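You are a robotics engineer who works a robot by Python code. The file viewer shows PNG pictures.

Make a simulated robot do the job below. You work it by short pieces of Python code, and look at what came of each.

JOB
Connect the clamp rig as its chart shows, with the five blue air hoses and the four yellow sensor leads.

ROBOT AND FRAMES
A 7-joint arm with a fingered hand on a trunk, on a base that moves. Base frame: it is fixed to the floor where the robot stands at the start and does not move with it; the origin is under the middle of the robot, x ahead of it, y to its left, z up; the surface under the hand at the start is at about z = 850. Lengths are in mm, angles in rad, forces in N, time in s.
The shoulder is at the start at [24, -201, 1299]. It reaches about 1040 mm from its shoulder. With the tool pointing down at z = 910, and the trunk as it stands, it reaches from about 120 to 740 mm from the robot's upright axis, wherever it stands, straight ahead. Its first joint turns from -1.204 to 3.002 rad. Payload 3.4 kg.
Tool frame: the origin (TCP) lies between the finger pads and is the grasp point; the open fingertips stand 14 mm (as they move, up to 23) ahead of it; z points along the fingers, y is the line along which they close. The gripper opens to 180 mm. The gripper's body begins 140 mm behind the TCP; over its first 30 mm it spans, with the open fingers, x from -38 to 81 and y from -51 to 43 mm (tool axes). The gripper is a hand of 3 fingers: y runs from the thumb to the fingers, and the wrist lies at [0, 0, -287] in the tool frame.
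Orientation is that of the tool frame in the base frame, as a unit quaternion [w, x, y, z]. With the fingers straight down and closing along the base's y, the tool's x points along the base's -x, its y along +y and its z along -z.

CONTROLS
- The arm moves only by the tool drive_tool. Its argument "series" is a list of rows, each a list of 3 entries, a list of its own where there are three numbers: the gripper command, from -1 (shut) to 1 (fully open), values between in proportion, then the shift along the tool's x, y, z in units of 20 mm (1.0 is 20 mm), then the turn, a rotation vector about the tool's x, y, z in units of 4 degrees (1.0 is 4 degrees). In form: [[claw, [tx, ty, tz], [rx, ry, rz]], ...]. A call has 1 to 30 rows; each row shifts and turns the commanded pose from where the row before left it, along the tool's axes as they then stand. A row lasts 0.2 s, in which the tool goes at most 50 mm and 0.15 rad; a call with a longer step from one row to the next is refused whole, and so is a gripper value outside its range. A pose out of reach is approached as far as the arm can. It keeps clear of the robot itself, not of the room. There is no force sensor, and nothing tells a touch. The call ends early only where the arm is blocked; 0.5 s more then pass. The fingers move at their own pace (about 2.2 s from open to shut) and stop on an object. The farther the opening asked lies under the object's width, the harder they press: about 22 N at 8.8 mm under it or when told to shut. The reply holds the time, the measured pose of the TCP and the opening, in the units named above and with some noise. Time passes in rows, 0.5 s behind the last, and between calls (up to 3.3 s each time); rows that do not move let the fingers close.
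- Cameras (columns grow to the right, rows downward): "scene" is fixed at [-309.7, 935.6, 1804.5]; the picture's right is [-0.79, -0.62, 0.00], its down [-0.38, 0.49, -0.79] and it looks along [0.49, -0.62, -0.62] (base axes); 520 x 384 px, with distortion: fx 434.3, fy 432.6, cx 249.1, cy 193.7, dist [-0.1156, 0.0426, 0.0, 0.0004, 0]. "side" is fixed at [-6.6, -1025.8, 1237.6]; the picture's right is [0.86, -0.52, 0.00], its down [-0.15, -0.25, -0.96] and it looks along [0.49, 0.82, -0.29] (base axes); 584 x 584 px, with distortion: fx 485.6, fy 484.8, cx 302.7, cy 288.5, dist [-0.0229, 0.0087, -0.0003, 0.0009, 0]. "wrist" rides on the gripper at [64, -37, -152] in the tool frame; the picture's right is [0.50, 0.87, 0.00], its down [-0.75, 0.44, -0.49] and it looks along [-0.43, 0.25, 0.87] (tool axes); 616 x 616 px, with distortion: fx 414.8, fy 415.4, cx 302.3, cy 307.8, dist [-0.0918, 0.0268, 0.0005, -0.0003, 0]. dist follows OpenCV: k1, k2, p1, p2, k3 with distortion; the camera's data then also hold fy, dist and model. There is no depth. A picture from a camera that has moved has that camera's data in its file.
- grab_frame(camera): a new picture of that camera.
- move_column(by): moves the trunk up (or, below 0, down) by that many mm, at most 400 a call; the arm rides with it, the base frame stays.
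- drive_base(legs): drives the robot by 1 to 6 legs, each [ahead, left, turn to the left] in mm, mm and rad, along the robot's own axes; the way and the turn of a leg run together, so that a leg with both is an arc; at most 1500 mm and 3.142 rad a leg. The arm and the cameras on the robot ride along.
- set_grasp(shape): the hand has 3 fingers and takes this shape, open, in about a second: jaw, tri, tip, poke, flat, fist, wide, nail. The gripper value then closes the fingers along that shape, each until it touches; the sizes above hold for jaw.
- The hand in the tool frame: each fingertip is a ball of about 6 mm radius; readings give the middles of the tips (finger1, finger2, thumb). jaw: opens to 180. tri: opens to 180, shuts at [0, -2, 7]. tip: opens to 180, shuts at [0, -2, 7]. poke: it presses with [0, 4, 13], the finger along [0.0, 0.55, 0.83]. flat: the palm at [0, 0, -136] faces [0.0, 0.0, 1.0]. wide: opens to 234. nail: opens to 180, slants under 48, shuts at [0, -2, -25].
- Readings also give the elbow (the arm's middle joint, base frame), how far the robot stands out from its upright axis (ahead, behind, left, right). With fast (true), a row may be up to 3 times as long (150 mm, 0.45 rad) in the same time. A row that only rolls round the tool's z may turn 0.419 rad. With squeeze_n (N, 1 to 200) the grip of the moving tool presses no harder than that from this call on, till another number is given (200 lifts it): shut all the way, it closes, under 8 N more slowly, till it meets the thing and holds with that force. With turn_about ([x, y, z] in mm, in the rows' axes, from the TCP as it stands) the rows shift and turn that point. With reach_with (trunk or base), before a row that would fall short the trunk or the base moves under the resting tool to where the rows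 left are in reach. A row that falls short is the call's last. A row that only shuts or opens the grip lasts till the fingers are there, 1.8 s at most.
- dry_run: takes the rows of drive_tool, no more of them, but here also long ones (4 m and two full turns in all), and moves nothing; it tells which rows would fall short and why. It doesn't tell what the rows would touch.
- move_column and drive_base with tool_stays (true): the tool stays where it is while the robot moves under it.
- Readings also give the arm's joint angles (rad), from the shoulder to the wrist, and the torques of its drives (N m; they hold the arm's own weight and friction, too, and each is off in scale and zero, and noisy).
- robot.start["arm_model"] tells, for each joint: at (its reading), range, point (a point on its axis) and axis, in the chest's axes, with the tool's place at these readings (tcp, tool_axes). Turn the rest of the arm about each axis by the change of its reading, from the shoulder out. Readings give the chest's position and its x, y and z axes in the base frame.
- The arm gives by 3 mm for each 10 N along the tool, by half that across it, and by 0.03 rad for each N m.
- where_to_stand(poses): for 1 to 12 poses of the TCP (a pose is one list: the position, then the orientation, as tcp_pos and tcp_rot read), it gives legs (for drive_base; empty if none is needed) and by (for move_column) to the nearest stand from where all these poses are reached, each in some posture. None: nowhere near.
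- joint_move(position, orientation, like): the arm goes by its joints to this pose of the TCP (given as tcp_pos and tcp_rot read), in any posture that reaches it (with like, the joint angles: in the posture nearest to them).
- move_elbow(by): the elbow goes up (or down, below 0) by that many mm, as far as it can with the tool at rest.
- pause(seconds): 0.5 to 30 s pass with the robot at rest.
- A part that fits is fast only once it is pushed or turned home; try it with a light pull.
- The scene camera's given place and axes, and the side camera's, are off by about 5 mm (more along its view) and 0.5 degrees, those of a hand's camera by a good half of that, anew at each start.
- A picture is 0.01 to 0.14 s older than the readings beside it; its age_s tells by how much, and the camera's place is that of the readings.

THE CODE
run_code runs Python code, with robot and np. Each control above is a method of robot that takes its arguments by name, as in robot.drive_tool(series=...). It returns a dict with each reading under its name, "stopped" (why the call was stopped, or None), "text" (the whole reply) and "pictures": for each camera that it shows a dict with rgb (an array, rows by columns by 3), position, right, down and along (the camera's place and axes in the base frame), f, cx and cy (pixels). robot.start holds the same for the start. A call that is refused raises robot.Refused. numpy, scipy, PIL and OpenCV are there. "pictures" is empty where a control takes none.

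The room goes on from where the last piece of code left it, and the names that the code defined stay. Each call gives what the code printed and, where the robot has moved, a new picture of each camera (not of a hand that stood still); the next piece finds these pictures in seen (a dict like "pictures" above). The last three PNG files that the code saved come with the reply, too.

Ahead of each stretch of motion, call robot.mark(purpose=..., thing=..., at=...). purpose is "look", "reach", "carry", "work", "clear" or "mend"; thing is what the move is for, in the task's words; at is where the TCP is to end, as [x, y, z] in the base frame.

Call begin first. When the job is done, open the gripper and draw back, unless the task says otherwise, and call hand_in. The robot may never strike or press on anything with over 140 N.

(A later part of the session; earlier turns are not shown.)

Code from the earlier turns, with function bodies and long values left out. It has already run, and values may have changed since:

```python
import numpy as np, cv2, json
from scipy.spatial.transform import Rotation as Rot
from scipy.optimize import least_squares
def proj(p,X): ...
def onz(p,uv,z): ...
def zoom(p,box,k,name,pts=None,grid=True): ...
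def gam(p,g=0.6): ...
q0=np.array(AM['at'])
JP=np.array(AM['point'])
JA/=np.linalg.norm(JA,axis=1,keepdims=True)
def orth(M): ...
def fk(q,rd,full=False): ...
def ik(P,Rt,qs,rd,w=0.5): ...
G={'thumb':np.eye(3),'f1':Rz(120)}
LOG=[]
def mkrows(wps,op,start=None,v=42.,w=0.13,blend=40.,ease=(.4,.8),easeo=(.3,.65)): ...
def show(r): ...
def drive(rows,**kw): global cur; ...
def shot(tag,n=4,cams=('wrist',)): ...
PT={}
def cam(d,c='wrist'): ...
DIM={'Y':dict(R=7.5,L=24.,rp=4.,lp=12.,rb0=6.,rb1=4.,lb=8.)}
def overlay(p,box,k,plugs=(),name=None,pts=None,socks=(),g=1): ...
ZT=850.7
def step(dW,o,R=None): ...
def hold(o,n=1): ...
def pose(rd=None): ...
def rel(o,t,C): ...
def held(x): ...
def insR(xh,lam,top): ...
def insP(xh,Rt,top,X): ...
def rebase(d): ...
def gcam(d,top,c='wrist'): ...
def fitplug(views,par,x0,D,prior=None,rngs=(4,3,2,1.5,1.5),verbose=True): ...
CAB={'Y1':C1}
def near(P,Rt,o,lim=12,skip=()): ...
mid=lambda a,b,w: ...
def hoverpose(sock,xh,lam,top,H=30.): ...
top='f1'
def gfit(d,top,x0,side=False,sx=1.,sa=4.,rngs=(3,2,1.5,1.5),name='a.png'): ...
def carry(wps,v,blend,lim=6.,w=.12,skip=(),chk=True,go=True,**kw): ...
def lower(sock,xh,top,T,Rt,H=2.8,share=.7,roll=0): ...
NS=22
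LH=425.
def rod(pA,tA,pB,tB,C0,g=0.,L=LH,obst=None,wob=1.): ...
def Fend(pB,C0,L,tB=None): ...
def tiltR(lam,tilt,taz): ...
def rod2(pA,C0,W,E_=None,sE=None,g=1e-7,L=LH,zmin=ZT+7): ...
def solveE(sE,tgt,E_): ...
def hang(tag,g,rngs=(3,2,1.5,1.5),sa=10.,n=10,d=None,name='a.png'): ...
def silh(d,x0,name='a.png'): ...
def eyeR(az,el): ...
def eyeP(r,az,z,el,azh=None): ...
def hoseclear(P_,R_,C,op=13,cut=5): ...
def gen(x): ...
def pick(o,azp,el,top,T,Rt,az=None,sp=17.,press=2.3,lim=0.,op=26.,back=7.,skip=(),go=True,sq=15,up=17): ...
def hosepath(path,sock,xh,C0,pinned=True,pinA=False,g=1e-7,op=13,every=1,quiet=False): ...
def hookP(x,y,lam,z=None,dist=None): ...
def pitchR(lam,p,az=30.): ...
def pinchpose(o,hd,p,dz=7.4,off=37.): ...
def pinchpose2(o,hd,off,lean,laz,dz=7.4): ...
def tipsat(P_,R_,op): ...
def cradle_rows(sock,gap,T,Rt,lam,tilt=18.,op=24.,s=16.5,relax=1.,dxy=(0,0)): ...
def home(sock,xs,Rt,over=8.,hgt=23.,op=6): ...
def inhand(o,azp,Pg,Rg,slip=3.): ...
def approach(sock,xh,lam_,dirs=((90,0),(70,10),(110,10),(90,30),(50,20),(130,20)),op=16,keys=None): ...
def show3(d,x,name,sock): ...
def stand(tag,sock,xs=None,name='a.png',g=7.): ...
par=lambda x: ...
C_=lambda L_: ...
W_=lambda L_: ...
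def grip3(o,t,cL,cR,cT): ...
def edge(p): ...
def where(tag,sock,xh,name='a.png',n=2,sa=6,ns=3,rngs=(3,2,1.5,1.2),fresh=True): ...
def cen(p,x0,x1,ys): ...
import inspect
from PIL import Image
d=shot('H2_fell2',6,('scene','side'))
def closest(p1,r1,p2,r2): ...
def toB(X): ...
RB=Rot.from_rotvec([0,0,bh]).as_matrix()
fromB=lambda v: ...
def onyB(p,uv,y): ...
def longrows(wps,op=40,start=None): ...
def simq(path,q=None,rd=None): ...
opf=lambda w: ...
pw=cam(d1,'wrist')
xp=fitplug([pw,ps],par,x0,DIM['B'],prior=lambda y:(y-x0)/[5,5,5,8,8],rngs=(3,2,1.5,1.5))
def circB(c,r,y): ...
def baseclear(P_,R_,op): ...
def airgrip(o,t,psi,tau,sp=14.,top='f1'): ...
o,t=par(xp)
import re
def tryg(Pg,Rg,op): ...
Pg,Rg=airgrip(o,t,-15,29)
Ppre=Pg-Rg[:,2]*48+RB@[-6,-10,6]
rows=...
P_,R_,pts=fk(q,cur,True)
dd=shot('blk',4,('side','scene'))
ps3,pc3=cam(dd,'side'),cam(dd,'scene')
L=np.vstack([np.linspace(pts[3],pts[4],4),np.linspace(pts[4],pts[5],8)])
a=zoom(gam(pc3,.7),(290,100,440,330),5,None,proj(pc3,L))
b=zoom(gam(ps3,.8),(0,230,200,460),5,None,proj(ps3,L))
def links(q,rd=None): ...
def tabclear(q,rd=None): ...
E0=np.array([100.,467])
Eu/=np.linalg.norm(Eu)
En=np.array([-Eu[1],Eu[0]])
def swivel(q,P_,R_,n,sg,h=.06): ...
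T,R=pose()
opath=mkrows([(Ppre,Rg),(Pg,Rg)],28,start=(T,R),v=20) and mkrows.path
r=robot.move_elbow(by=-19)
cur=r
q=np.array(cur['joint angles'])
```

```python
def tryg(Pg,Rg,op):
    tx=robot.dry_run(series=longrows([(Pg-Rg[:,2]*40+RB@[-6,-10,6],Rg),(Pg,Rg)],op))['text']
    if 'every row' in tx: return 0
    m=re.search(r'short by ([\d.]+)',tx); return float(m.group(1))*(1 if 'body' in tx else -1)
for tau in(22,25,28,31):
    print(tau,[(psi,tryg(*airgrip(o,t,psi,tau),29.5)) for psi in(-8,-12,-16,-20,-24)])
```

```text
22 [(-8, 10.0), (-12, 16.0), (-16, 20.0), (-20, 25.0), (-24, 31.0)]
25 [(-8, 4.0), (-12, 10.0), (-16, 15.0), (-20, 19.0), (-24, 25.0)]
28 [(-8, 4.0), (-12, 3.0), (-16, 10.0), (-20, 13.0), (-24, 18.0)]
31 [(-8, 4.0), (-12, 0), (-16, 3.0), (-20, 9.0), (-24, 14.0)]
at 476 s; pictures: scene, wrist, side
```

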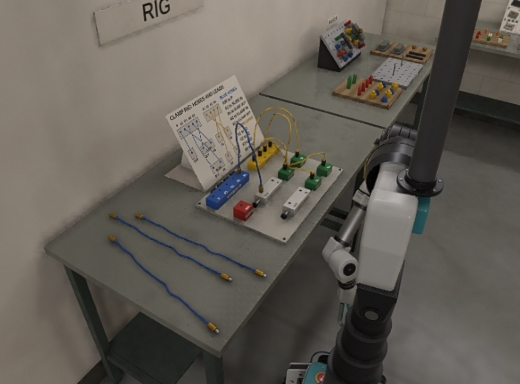

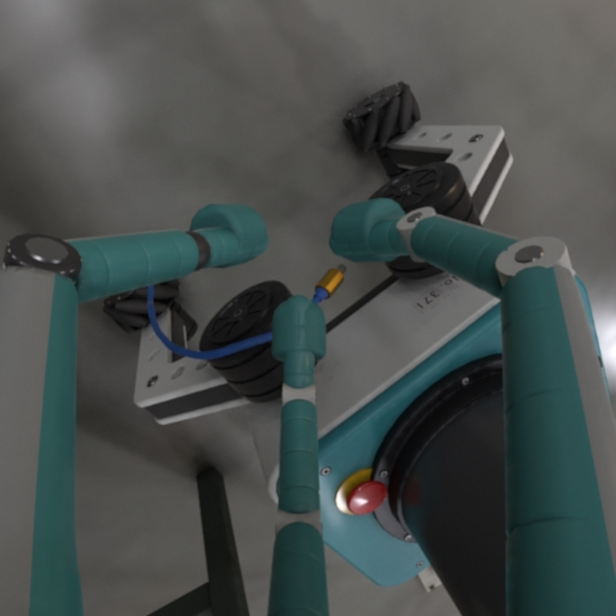

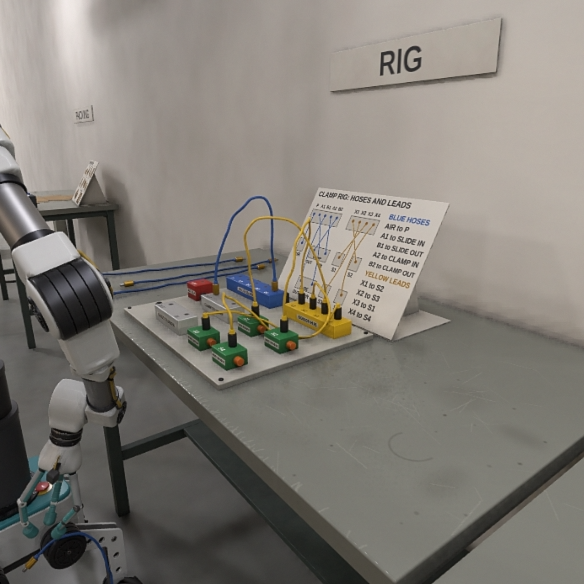

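```python
Pg,Rg=airgrip(o,t,-12,30,sp=13.); T,R=pose()
Ppre=Pg-Rg[:,2]*36+RB@[-8,-6,6]
rows=mkrows([(Ppre-Rg[:,2]*35+RB@[-8,-15,5],mid(R,Rg,.7)),(Ppre,Rg)],26,start=(T,R),v=[36,24],blend=35)
for (P_,R_),(q_,e,el_,wr) in list(zip(mkrows.path,simq(mkrows.path))): print(P_.round(),q_.round(2),round(e,1),el_.round(),tabclear(q_),[float(v[0]) for v in baseclear(P_,R_,28).values()])
dr=robot.dry_run(series=rows)['text']; print(dr)
if 'every row is in reach' in dr:
    drive(rows+hold(26,1)); print(tabclear(np.array(cur['joint angles'])))
    d2=rebase(shot('H2_base3',4,('wrist','side')))
    pw2,ps2=cam(d2,'wrist'),cam(d2,'side')
    overlay(pw2,(200,150,450,400),5,[(*par(xp),DIM['B'])],'a.png',g=.7)
```

```text
[-55. -31. 450.] [ 0.17  0.94 -1.43  1.52 -2.23  0.75  1.84] 0.0 [  43. -252. 1007.] (68, 8) [115.9, 124.3, 118.5]
[-63. -17. 432.] [ 0.17  0.89 -1.43  1.45 -2.2   0.73  1.8 ] 0.0 [  40. -237.  990.] (72, 5) [93.3, 103.5, 103.0]
[-73.   1. 409.] [ 0.16  0.81 -1.44  1.35 -2.16  0.7   1.74] 0.0 [  35. -217.  970.] (76, 5) [66.4, 79.6, 83.1]
[-81.  17. 388.] [ 0.15  0.74 -1.44  1.24 -2.11  0.67  1.67] 0.0 [  29. -197.  953.] (80, 5) [45.7, 61.0, 66.1]
[-86.  27. 371.] [ 0.14  0.69 -1.44  1.15 -2.05  0.64  1.6 ] 0.0 [  23. -180.  940.] (85, 4) [32.9, 48.8, 55.2]
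[-89.  32. 359.] [ 0.13  0.65 -1.43  1.09 -2.01  0.63  1.54] 0.0 [  19. -169.  932.] (89, 4) [25.4, 41.4, 48.7]
[-90.  35. 354.] [ 0.13  0.63 -1.43  1.05 -2.    0.62  1.51] 0.0 [  17. -164.  928.] (90, 4) [22.0, 38.1, 45.7]
every row is in reach
fingertips at the last pose, as now bent (base frame): [[-111.0, 31.0, 354.0], [-87.0, 56.0, 346.0], [-79.0, 22.0, 341.0]]
t 477.6 stopped None tcp [-89.1, 36.7, 353.1] [-0.168, -0.368, 0.908, 0.106] open 26.8 tips [[17.0, 10.1, 7.0], [-17.6, 8.7, 7.3], [0.0, -19.1, 7.1]]
   q [0.131, 0.632, -1.424, 1.07, -2.025, 0.632, 1.545] tq [2.78, 7.63, 1.2, 4.73, 0.21, 0.03, 0.09] elbow [17.5, -164.3, 926.1] chest [-142.1, 203.9, 1254.9]
(90, 4)
at 478 s; pictures: scene, wrist, side, a.png
```

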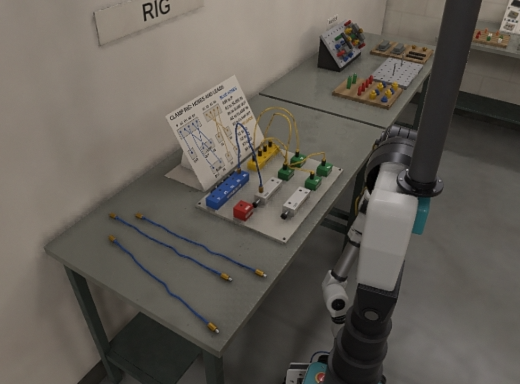

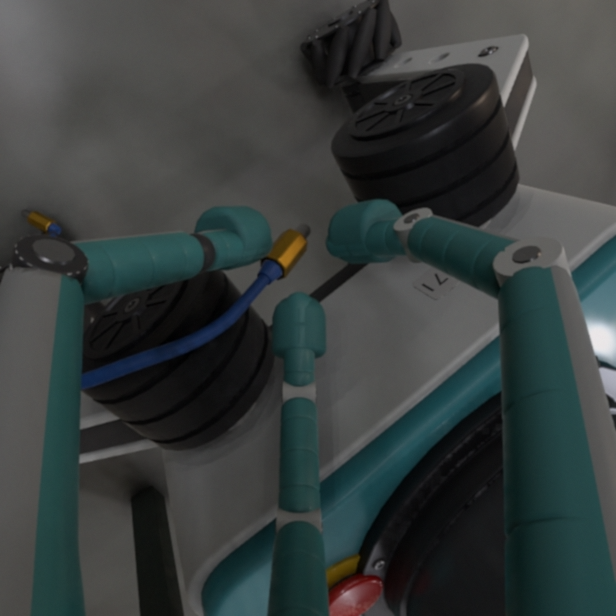

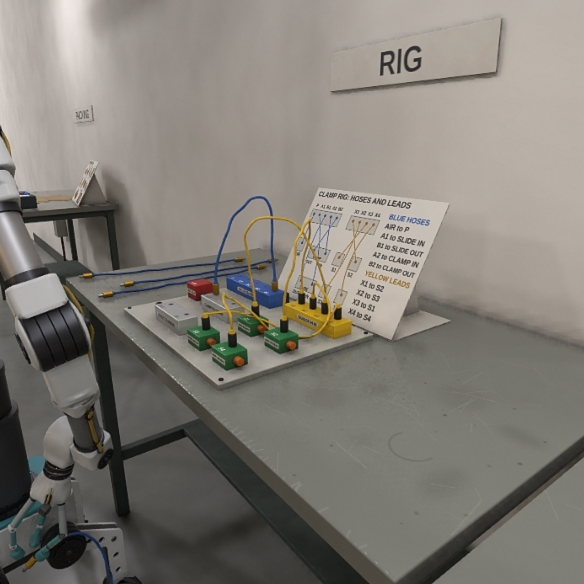

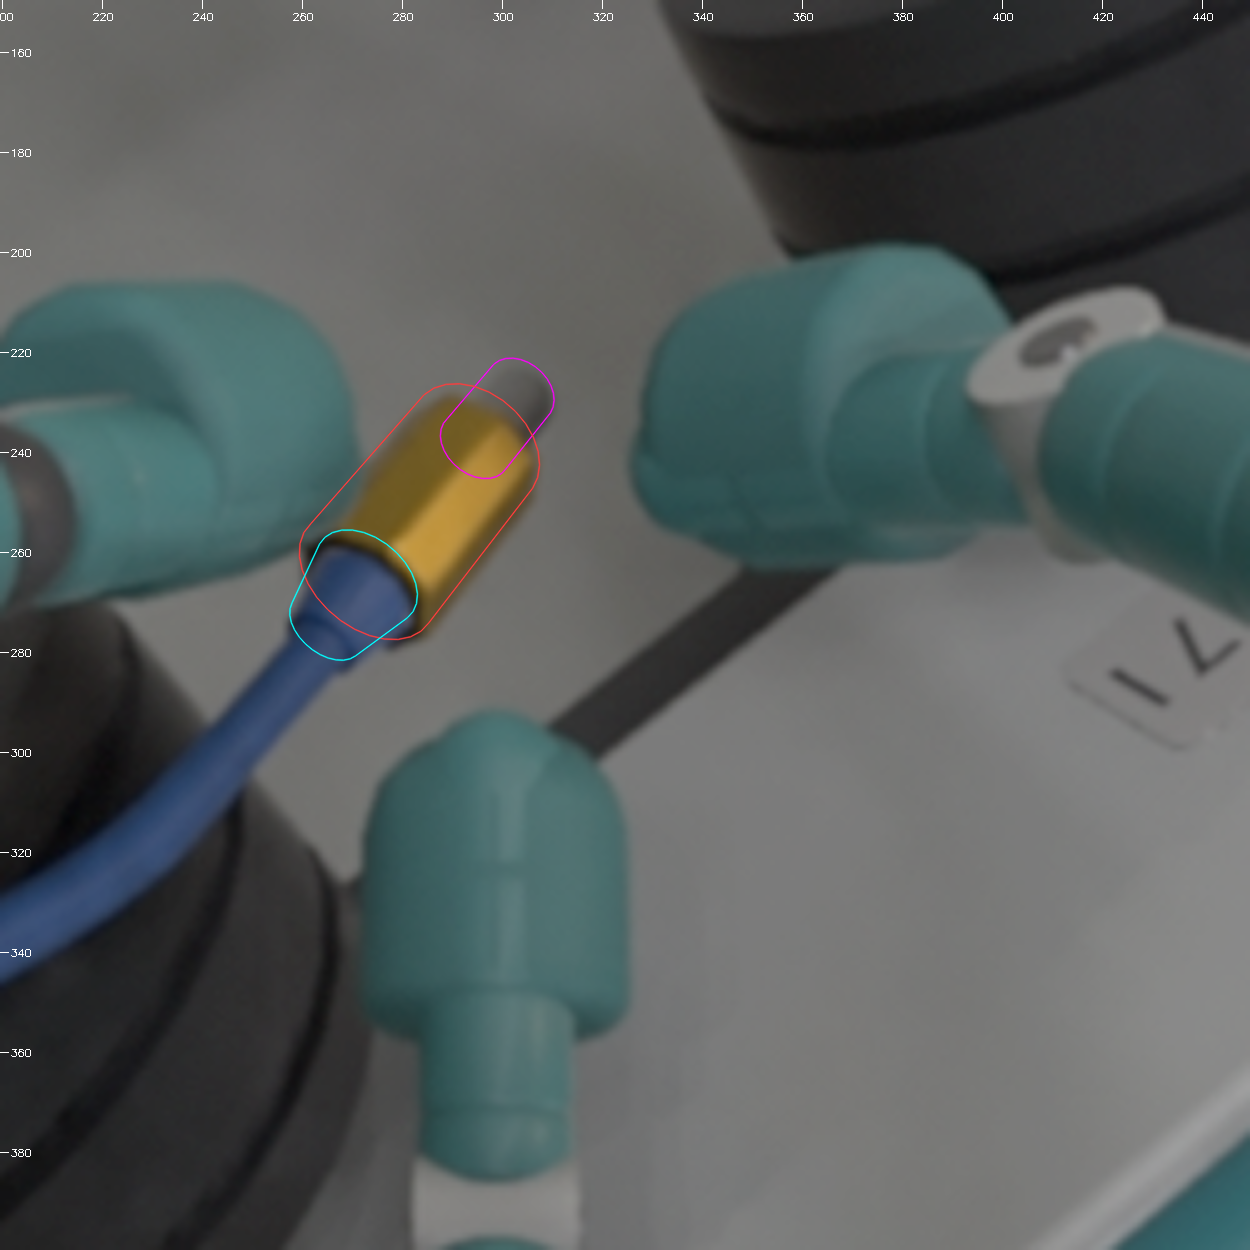

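```python
x0=xp.copy()
xp2=fitplug([pw2,pw,cam(d,'side')],par,x0,DIM['B'],prior=lambda y:(y-x0)/[3,3,3,6,6],rngs=(4,3,2,1.5,1.5))
xp3=fitplug([pw2],par,xp2,DIM['B'],prior=lambda y:(y-xp2)/[1.5,1.5,1.5,2,2],rngs=(3,2,1.5,1.5))
overlay(pw2,(240,205,330,295),10,[(*par(xp3),DIM['B'])],'a.png',g=.7)
o,t=par(xp3); T,R=pose()
def tryg(Pg,Rg,op):
    tx=robot.dry_run(series=longrows([((Pg+T)/2,Rg),(Pg,Rg)],op,start=(T,R)))['text']
    if 'every row' in tx: return 0
    m=re.search(r'short by ([\d.]+)',tx); return float(m.group(1))*(1 if 'body' in tx else -1)
for sp in(13,15):
  for tau in(22,25,28,31):
    print(sp,tau,[(psi,tryg(*airgrip(o,t,psi,tau,sp),26)) for psi in(-4,-8,-12,-16)])
```

```text
fit [-106.71   47.34  301.14 -175.79  -39.28] n [115, 63, 34] med 0.26 sd [0.35 0.43 0.98 0.74 0.65]
fit [-106.6    47.36  301.41 -175.91  -39.36] n [114] med 0.22 sd [0.38 0.47 1.06 0.72 0.65]
13 22 [(-4, 15.0), (-8, 5.0), (-12, 9.0), (-16, 13.0)]
13 25 [(-4, 11.0), (-8, 0), (-12, 5.0), (-16, 11.0)]
13 28 [(-4, 5.0), (-8, 0), (-12, 0), (-16, 5.0)]
13 31 [(-4, 0), (-8, 0), (-12, 0), (-16, 0)]
15 22 [(-4, 15.0), (-8, 8.0), (-12, 10.0), (-16, 13.0)]
15 25 [(-4, 12.0), (-8, 4.0), (-12, 6.0), (-16, 10.0)]
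15 28 [(-4, 8.0), (-8, 0), (-12, 0), (-16, 6.0)]
15 31 [(-4, 4.0), (-8, 0), (-12, 0), (-16, 0)]
at 478 s; pictures: scene, wrist, side, a.png
```

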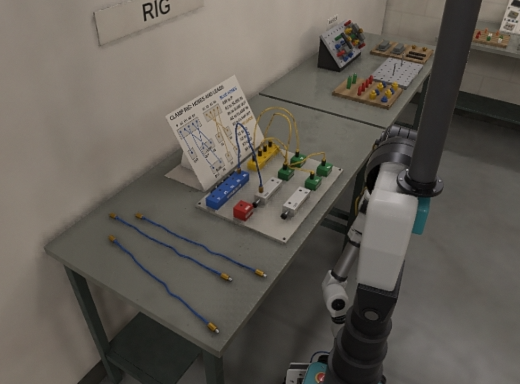

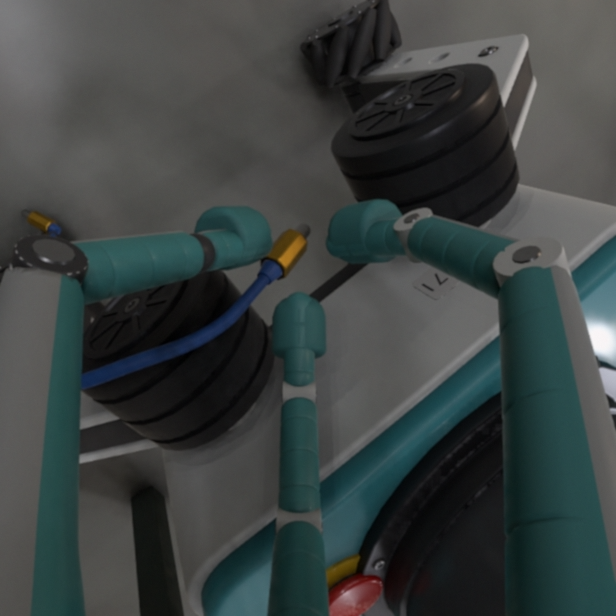

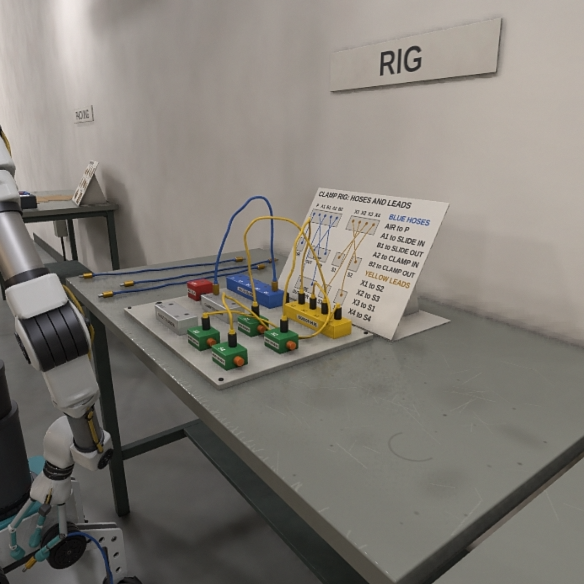

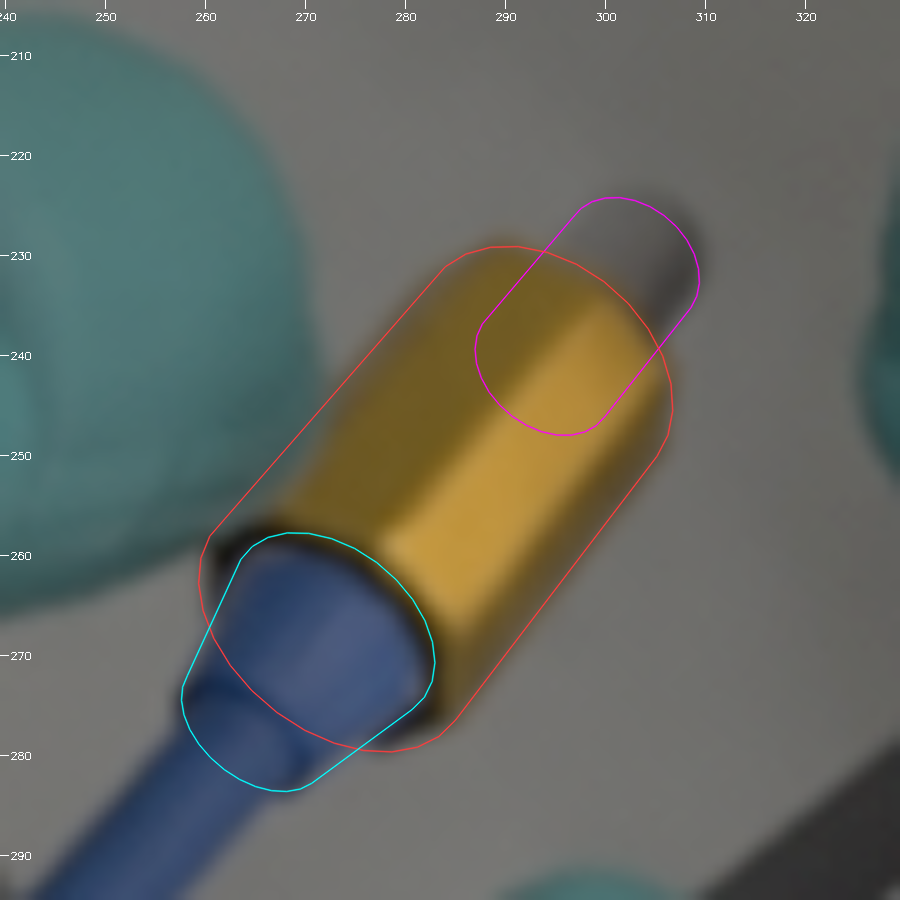

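```python
for sp in(17.5,19.5):
  for tau in(26,28,30,32):
    print(sp,tau,[(psi,tryg(*airgrip(o,t,psi,tau,sp),26)) for psi in(-6,-8,-10,-12,-14)])
```

```text
17.5 26 [(-6, 9.0), (-8, 5.0), (-10, 4.0), (-12, 5.0), (-14, 7.0)]
17.5 28 [(-6, 6.0), (-8, 0), (-10, 0), (-12, 0), (-14, 5.0)]
17.5 30 [(-6, 4.0), (-8, 0), (-10, 0), (-12, 0), (-14, 0)]
17.5 32 [(-6, 0), (-8, 0), (-10, 0), (-12, 0), (-14, 0)]
19.5 26 [(-6, 10.0), (-8, 6.0), (-10, 4.0), (-12, 6.0), (-14, 7.0)]
19.5 28 [(-6, 7.0), (-8, 5.0), (-10, 0), (-12, 4.0), (-14, 6.0)]
19.5 30 [(-6, 5.0), (-8, 0), (-10, 0), (-12, 0), (-14, 4.0)]
19.5 32 [(-6, 0), (-8, 0), (-10, 0), (-12, 0), (-14, 0)]
at 478 s; pictures: scene, wrist, side
```

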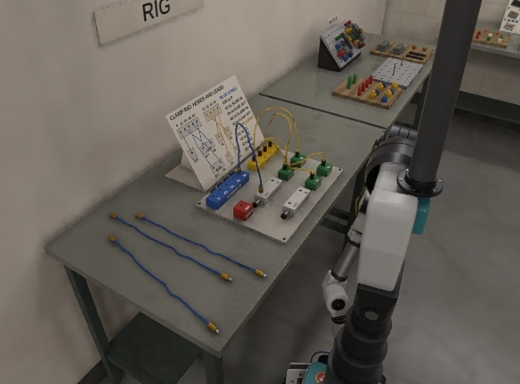

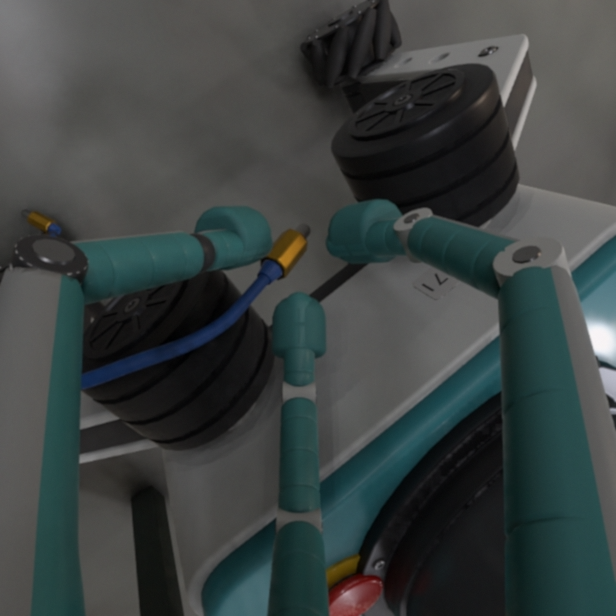

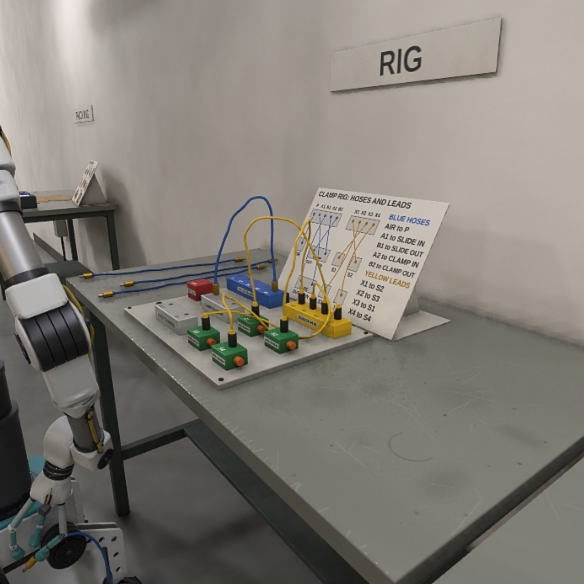

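```python
Pg,Rg=airgrip(o,t,-10,29,18.5); T,R=pose(); print(T,Pg,d2['T'])
rows=mkrows([(Pg-Rg[:,2]*12+RB@[-2,0,2],Rg),(Pg,Rg)],26,start=(d2['T'],d2['R']),v=[14,6],blend=8,ease=(.6,),easeo=(.5,))
for P_,R_ in mkrows.path:
    v=tipsat(P_,R_,26.8)-o; s=v@t; print(P_.round(1),s.round(1),np.linalg.norm(v-np.outer(s,t),axis=1).round(1))
dr=robot.dry_run(series=rows)['text']; print(dr)
if 'every row is in reach' in dr:
    drive(rows)
    d3=rebase(shot('H2_base4',3,('wrist','side'))); pw3=cam(d3,'wrist')
    xp4=fitplug([pw3],par,xp3,DIM['B'],prior=lambda y:(y-xp3)/[1.,1.,1.,2,2],rngs=(3,2,1.5,1.5))
    overlay(pw3,(240,195,360,315),9,[(*par(xp4),DIM['B'])],'a.png',g=.7)
    rel(*par(xp4),d3['T']+np.array(cur['fingertips'])@d3['R'].T)
```

```text
[-90.07  36.95 354.18] [-93.33  47.64 317.22] [-90.07  36.95 354.18]
[-90.3  40.  346.4] [-25.2 -39.2 -39.4] [39.7 19.6 24.5]
[-90.7  45.  333.4] [-16.9 -31.  -31. ] [28.8 16.4 17.8]
[-91.6  46.8 326. ] [-11.6 -25.7 -25.7] [23.3 17.  16.9]
[-92.7  47.4 320.1] [ -7.  -21.1 -21.1] [19.4 17.9 17.8]
[-93.3  47.6 317.2] [ -4.7 -18.9 -18.9] [17.4 18.6 18.6]
every row is in reach
fingertips at the last pose, as now bent (base frame): [[-114.0, 43.0, 317.0], [-90.0, 65.0, 309.0], [-84.0, 33.0, 305.0]]
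t 480.2 stopped None tcp [-93.4, 48.5, 316.5] [-0.17, -0.354, 0.914, 0.099] open 26.9 tips [[17.0, 10.1, 7.0], [-17.6, 8.7, 7.3], [-0.4, -20.5, 6.9]]
   q [-0.185, 0.38, -0.625, 0.899, -2.412, 0.841, 1.192] tq [-0.16, 4.86, 1.05, 4.52, 0.36, 0.11, 0.07] elbow [-88.9, -114.3, 892.4] chest [-143.2, 203.3, 1255.2]
fit [-106.67   47.53  302.8  -174.15  -37.31] n [145] med 0.33 sd [0.28 0.3  0.67 0.57 0.58]
   s -2.3 side -0.2 up 16.6 dist 16.6
   s -18.2 side -17.2 up -9.1 dist 19.4
   s -17.8 side 16.7 up -10.1 dist 19.5
at 480 s; pictures: scene, wrist, side, a.png
```

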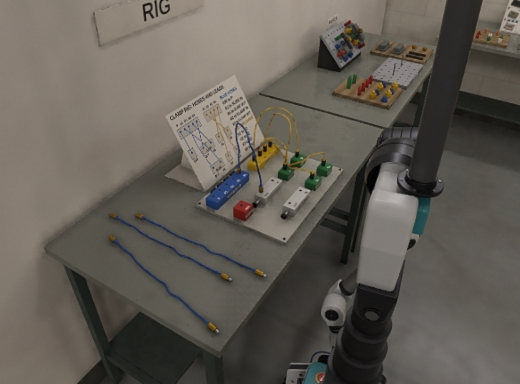

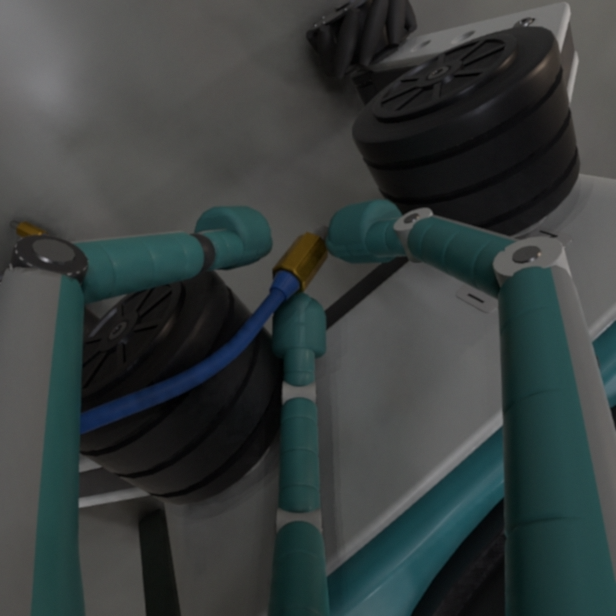

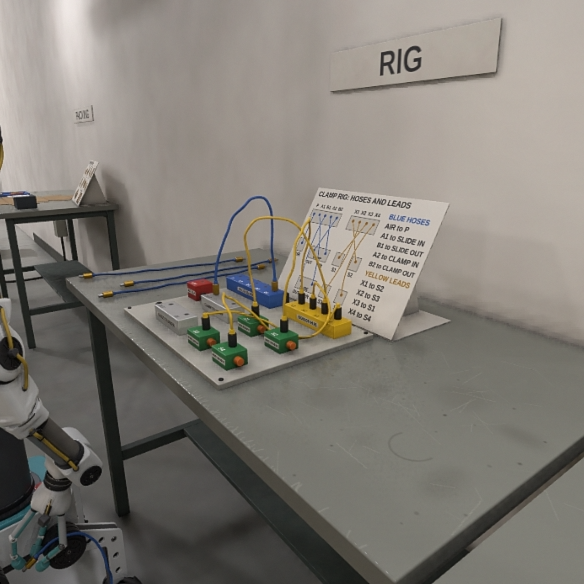

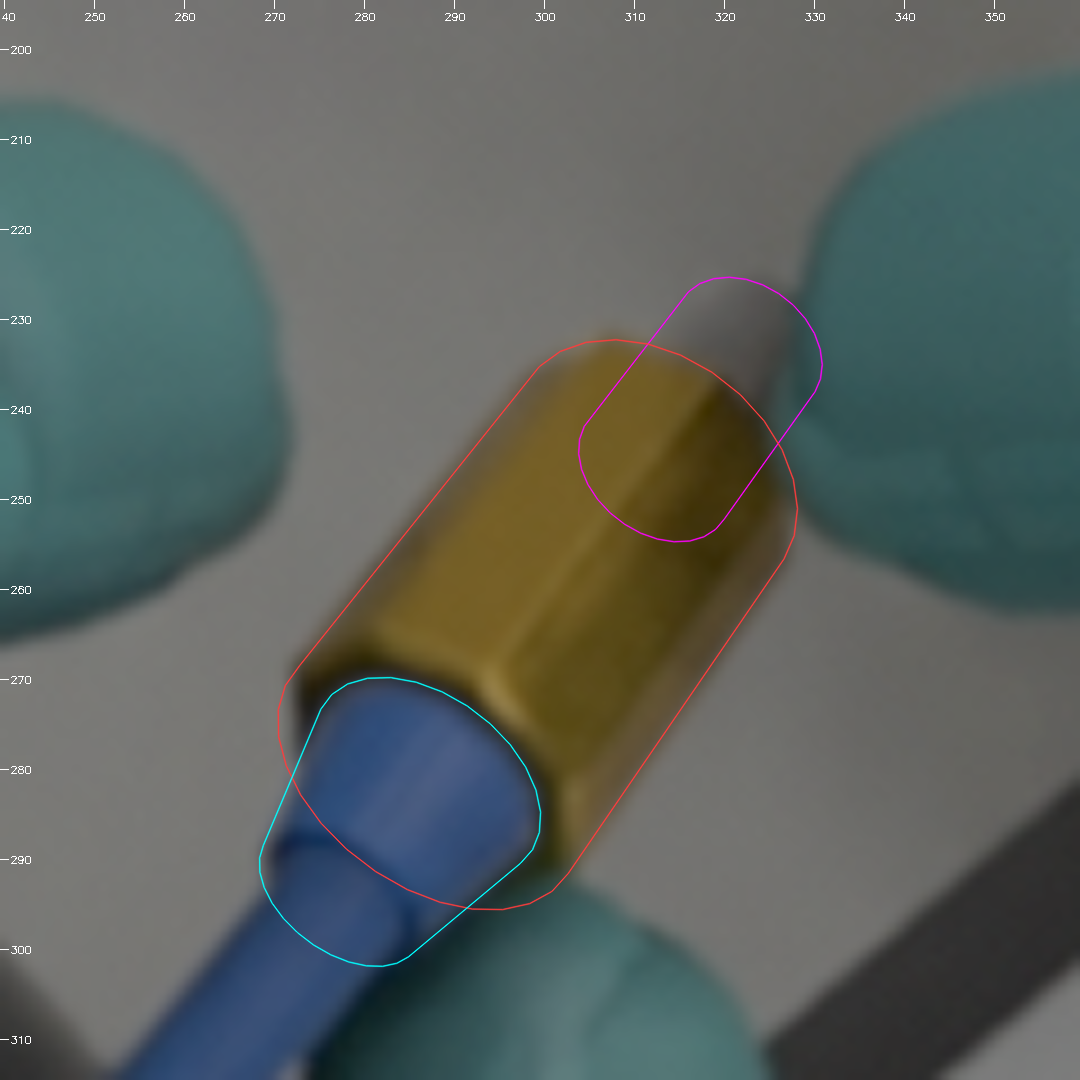

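```python
o,t=par(xp4); R=d3['R']; u_=-(R@G['f1'])[:,1]; u_-=t*(u_@t); u_/=np.linalg.norm(u_)
sh=-2.*t+0.8*u_
rows=[step(sh*.6,21,R),step(sh*.4,21,R),step([0,0,0],21,R)]+hold(8,2)
dr=robot.dry_run(series=rows)['text']; print(dr)
if 'every row is in reach' not in dr: rows=hold(21,2)+hold(8,2)
drive(rows,squeeze_n=15); OP=8
d4=rebase(shot('H2_grip',3,('wrist','side')))
Rf=d4['R']@G['f1']; pg=Rf.T@(o-17*t-d4['T']); tg=Rf.T@t; xh0=np.r_[pg,np.degrees(np.arctan2(-tg[1],tg[2])),np.degrees(np.arcsin(tg[0]))]; print(xh0)
xh=gfit(d4,'f1',xh0)
```

```text
every row is in reach
fingertips at the last pose, as now bent (base frame): [[-113.0, 43.0, 319.0], [-89.0, 65.0, 311.0], [-83.0, 33.0, 306.0]]
t 481.7 stopped None tcp [-92.6, 46.6, 318.7] [-0.17, -0.354, 0.914, 0.099] open 18.3 tips [[8.8, 4.5, 4.5], [-8.0, 6.1, 5.1], [-0.2, -12.1, 6.4]]
   q [-0.187, 0.386, -0.625, 0.911, -2.412, 0.846, 1.199] tq [-0.49, 5.54, 0.76, 4.6, 0.36, 0.32, 0.11] elbow [-90.7, -117.1, 895.7] chest [-143.1, 203.4, 1255.2]
[ 0.91  1.99  5.39 31.15 -0.99]
fit [-0.85  1.09  5.71 28.65 -3.95] n [40] med 0.05 sd [0.33 0.31 0.91 1.51 1.01]
   s -12.8 side -0.3 up 10.2 dist 10.2
   s -19.6 side -10.0 up -1.8 dist 10.2
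   s -18.2 side 9.5 up -5.2 dist 10.8
tip [ -2.85 -12.78  31.09]
at 484 s; pictures: scene, wrist, side, a.png
```

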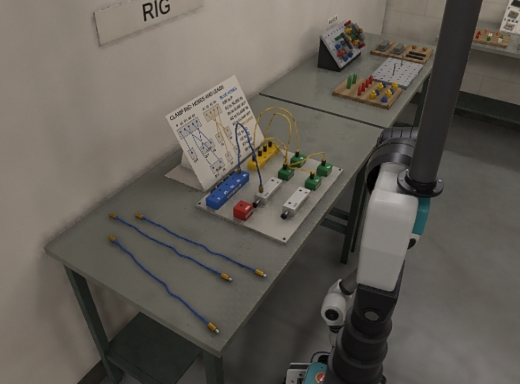

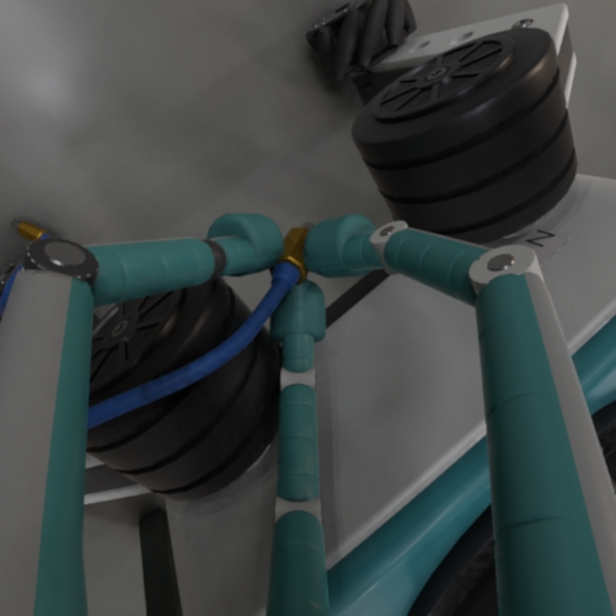

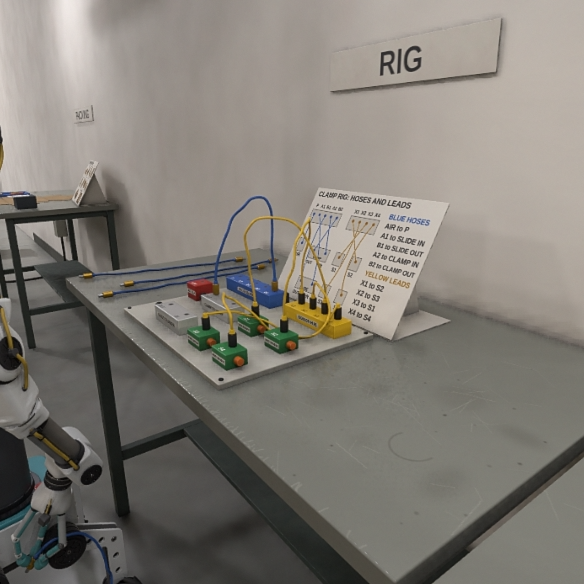

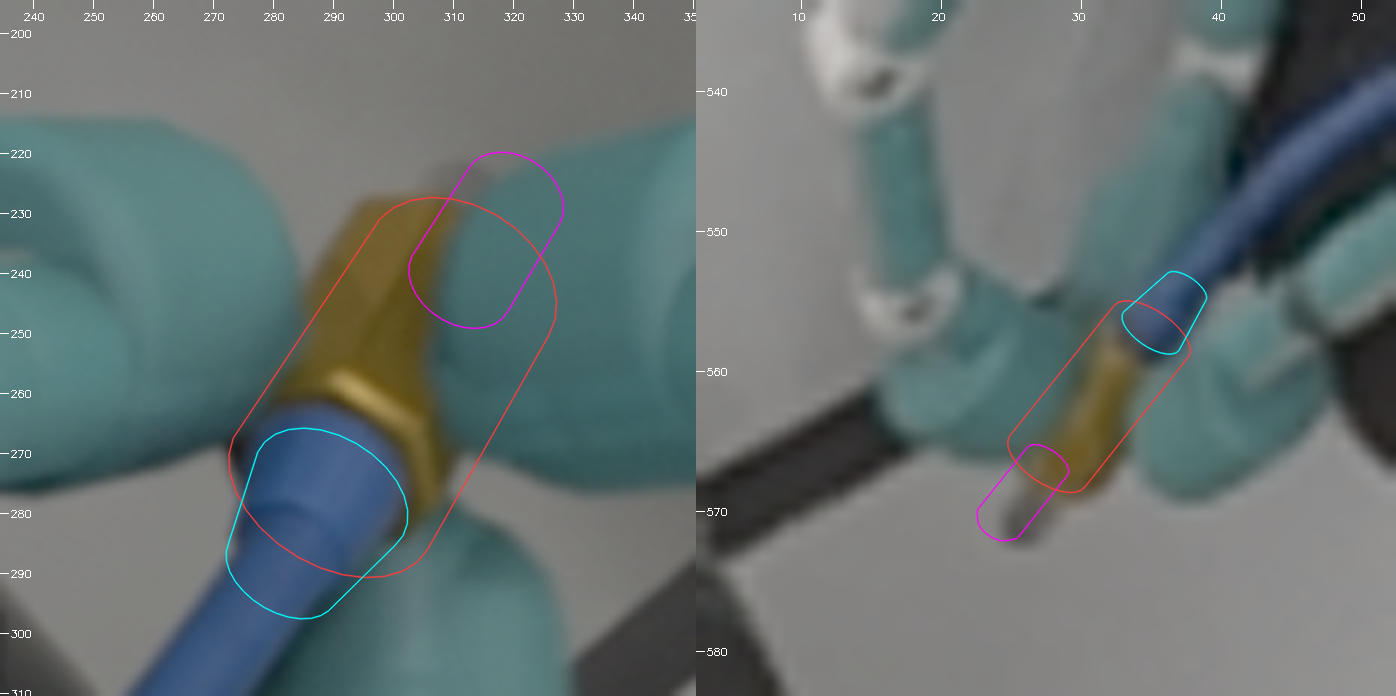

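```python
gw=gcam(d4,'f1'); gs=gcam(d4,'f1','side')
def f(x):
    o_,t_=held(x); return np.r_[(proj(gw,[o_-31.6*t_,o_-23.6*t_,o_+12*t_])-[(283,288),(289.5,275),(310,230)]).ravel()*np.array([1,1,1,1,.5,.5]),(x[2]-7)/2]
r_=least_squares(f,[0,1,6,18,0]); print(r_.x,r_.fun.round(1))
xh=gfit(d4,'f1',r_.x,sa=4,rngs=(2.5,2,1.5,1.5))
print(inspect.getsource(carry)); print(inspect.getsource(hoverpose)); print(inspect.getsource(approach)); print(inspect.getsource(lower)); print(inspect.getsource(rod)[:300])
```

```text
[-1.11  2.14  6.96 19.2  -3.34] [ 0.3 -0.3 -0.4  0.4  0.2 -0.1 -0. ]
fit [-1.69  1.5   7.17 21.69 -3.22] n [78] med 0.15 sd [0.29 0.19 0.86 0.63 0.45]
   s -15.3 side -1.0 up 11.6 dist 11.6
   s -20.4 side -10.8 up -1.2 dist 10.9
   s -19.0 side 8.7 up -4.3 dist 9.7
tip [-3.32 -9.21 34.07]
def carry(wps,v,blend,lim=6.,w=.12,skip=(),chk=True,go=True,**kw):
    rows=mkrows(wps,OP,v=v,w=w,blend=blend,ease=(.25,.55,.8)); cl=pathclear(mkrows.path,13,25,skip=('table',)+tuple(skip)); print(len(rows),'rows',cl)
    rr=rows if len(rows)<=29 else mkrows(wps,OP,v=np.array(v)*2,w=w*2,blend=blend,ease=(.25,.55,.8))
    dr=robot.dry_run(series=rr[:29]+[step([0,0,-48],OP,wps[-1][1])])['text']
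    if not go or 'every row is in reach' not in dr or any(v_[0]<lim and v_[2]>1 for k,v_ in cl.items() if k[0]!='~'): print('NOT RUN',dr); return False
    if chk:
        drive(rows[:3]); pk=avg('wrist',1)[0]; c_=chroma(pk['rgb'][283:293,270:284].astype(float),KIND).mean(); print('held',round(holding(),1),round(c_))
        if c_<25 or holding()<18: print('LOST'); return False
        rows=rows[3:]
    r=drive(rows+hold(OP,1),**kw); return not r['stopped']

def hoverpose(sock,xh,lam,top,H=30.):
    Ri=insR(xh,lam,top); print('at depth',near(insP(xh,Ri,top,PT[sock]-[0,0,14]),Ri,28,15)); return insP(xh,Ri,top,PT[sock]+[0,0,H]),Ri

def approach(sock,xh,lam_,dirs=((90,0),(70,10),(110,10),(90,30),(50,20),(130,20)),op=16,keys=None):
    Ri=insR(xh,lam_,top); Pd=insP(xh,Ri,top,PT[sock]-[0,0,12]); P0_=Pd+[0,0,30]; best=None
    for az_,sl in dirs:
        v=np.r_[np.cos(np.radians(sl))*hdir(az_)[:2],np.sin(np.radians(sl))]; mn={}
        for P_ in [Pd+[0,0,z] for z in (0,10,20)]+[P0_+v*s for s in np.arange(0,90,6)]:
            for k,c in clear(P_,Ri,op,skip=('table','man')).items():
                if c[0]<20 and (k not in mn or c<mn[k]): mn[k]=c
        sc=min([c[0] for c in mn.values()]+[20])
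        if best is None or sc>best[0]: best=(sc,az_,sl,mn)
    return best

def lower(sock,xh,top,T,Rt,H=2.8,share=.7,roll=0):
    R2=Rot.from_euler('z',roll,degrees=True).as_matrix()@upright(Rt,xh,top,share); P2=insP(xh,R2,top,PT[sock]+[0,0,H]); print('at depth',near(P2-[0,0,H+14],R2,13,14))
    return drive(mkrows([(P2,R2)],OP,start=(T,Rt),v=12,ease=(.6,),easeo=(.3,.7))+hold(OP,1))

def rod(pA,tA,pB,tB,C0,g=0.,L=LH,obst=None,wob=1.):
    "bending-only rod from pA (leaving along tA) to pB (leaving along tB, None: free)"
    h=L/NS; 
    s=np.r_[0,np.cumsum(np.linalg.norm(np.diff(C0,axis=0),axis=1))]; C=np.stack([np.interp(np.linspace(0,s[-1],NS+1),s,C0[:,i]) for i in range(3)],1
at 484 s; pictures: a.png
```

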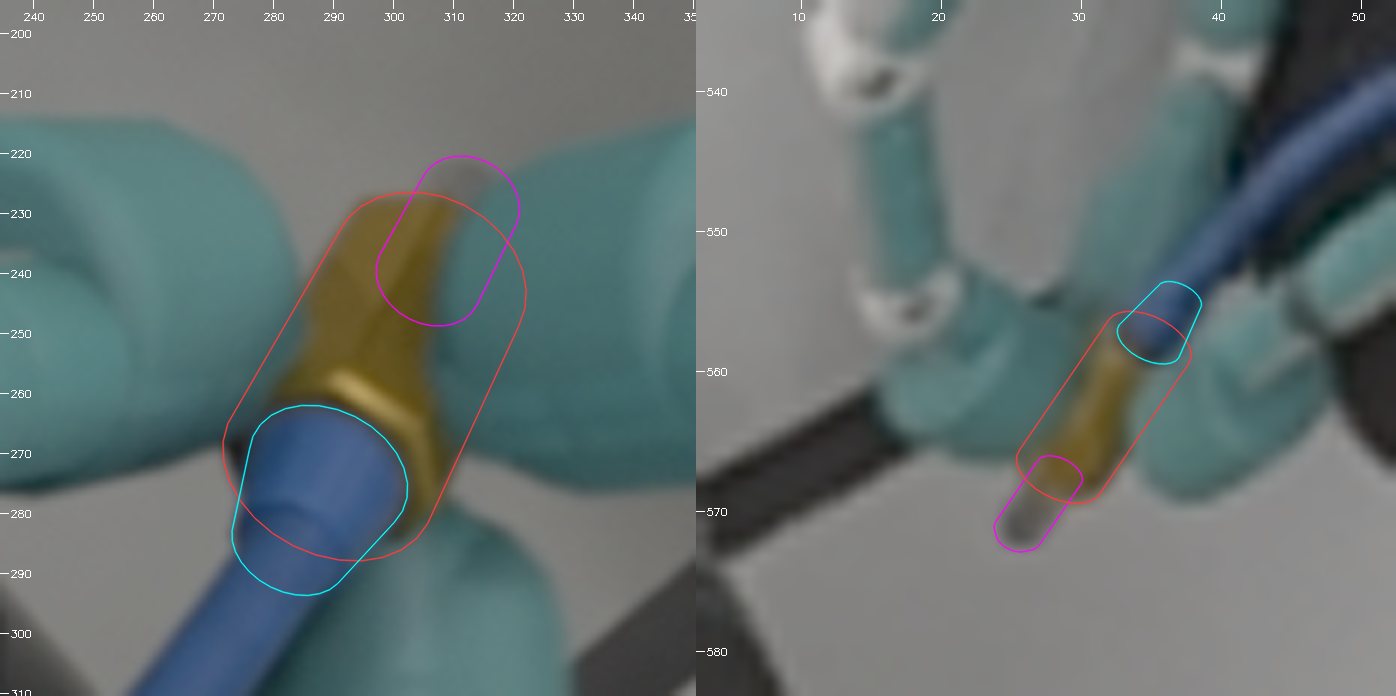

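```python
ps4=cam(d4,'side'); pc4=cam(dd,'scene')
a=zoom(gam(pc4,.7),(215,110,300,205),9,None,proj(pc4,CAB['H1'][::6])); b=zoom(gam(ps4,.8),(200,190,295,285),9,None,proj(ps4,CAB['H1'][::6])); Image.fromarray(np.hstack([a,b])).save('a.png')
for lam in range(-60,70,15):
    Ri=insR(xh,lam,top); Pd=insP(xh,Ri,top,PT['A2']-[0,0,12]); print(lam,near(Pd,Ri,14,22,skip=('man',)),'| open',near(Pd+[0,0,4],Ri,32,8,skip=('man',)),approach('A2',xh,lam)[:3])
print(LH,NS)
```

```text
-60 {'~H1': (-8.7, 'palm'), 'plugB2': (0.5, 'f1d')} | open {'~H1': (-8.0, 'palm'), 'plugB2': (0.5, 'f1d')} (-8.7, 90, 30)
-45 {'~H1': (-2.1, 'palm'), 'plugB2': (9.3, 'f1d')} | open {'~H1': (-1.7, 'palm')} (-8.5, 110, 10)
-30 {'~H1': (-4.4, 'f2p'), 'plugB2': (16.6, 'f1d')} | open {'~H1': (-2.6, 'f2p')} (-8.8, 70, 10)
-15 {'~H1': (-4.8, 'f2p'), 'plugB2': (12.0, 'f2d')} | open {'~H1': (-3.6, 'f2p')} (-8.7, 90, 0)
0 {'~H1': (-5.8, 'f2m'), 'plugB2': (7.3, 'f2d')} | open {'~H1': (-1.0, 'f2p'), 'plugB2': (7.1, 'f2d')} (-9.2, 90, 30)
15 {'~H1': (-6.0, 'f2m'), 'plugB2': (4.7, 'f2d')} | open {'~H1': (-7.1, 'f2d'), 'plugB2': (2.3, 'f2d')} (-9.0, 90, 0)
30 {'~H1': (1.9, 'f2m'), 'plugB2': (5.4, 'f2d')} | open {'~H1': (-1.5, 'f2d'), 'plugB2': (1.4, 'f2d')} (-0.0, 90, 0)
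45 {'plugB2': (9.0, 'f2d'), '~H1': (10.4, 'f2d')} | open {'plugB2': (4.4, 'f2d'), '~H1': (7.1, 'f2d')} (8.4, 90, 0)
60 {'plugB2': (13.6, 'f2d'), '~H1': (17.6, 'f2d')} | open {} (13.1, 90, 0)
425.0 22
at 484 s; pictures: a.png
```

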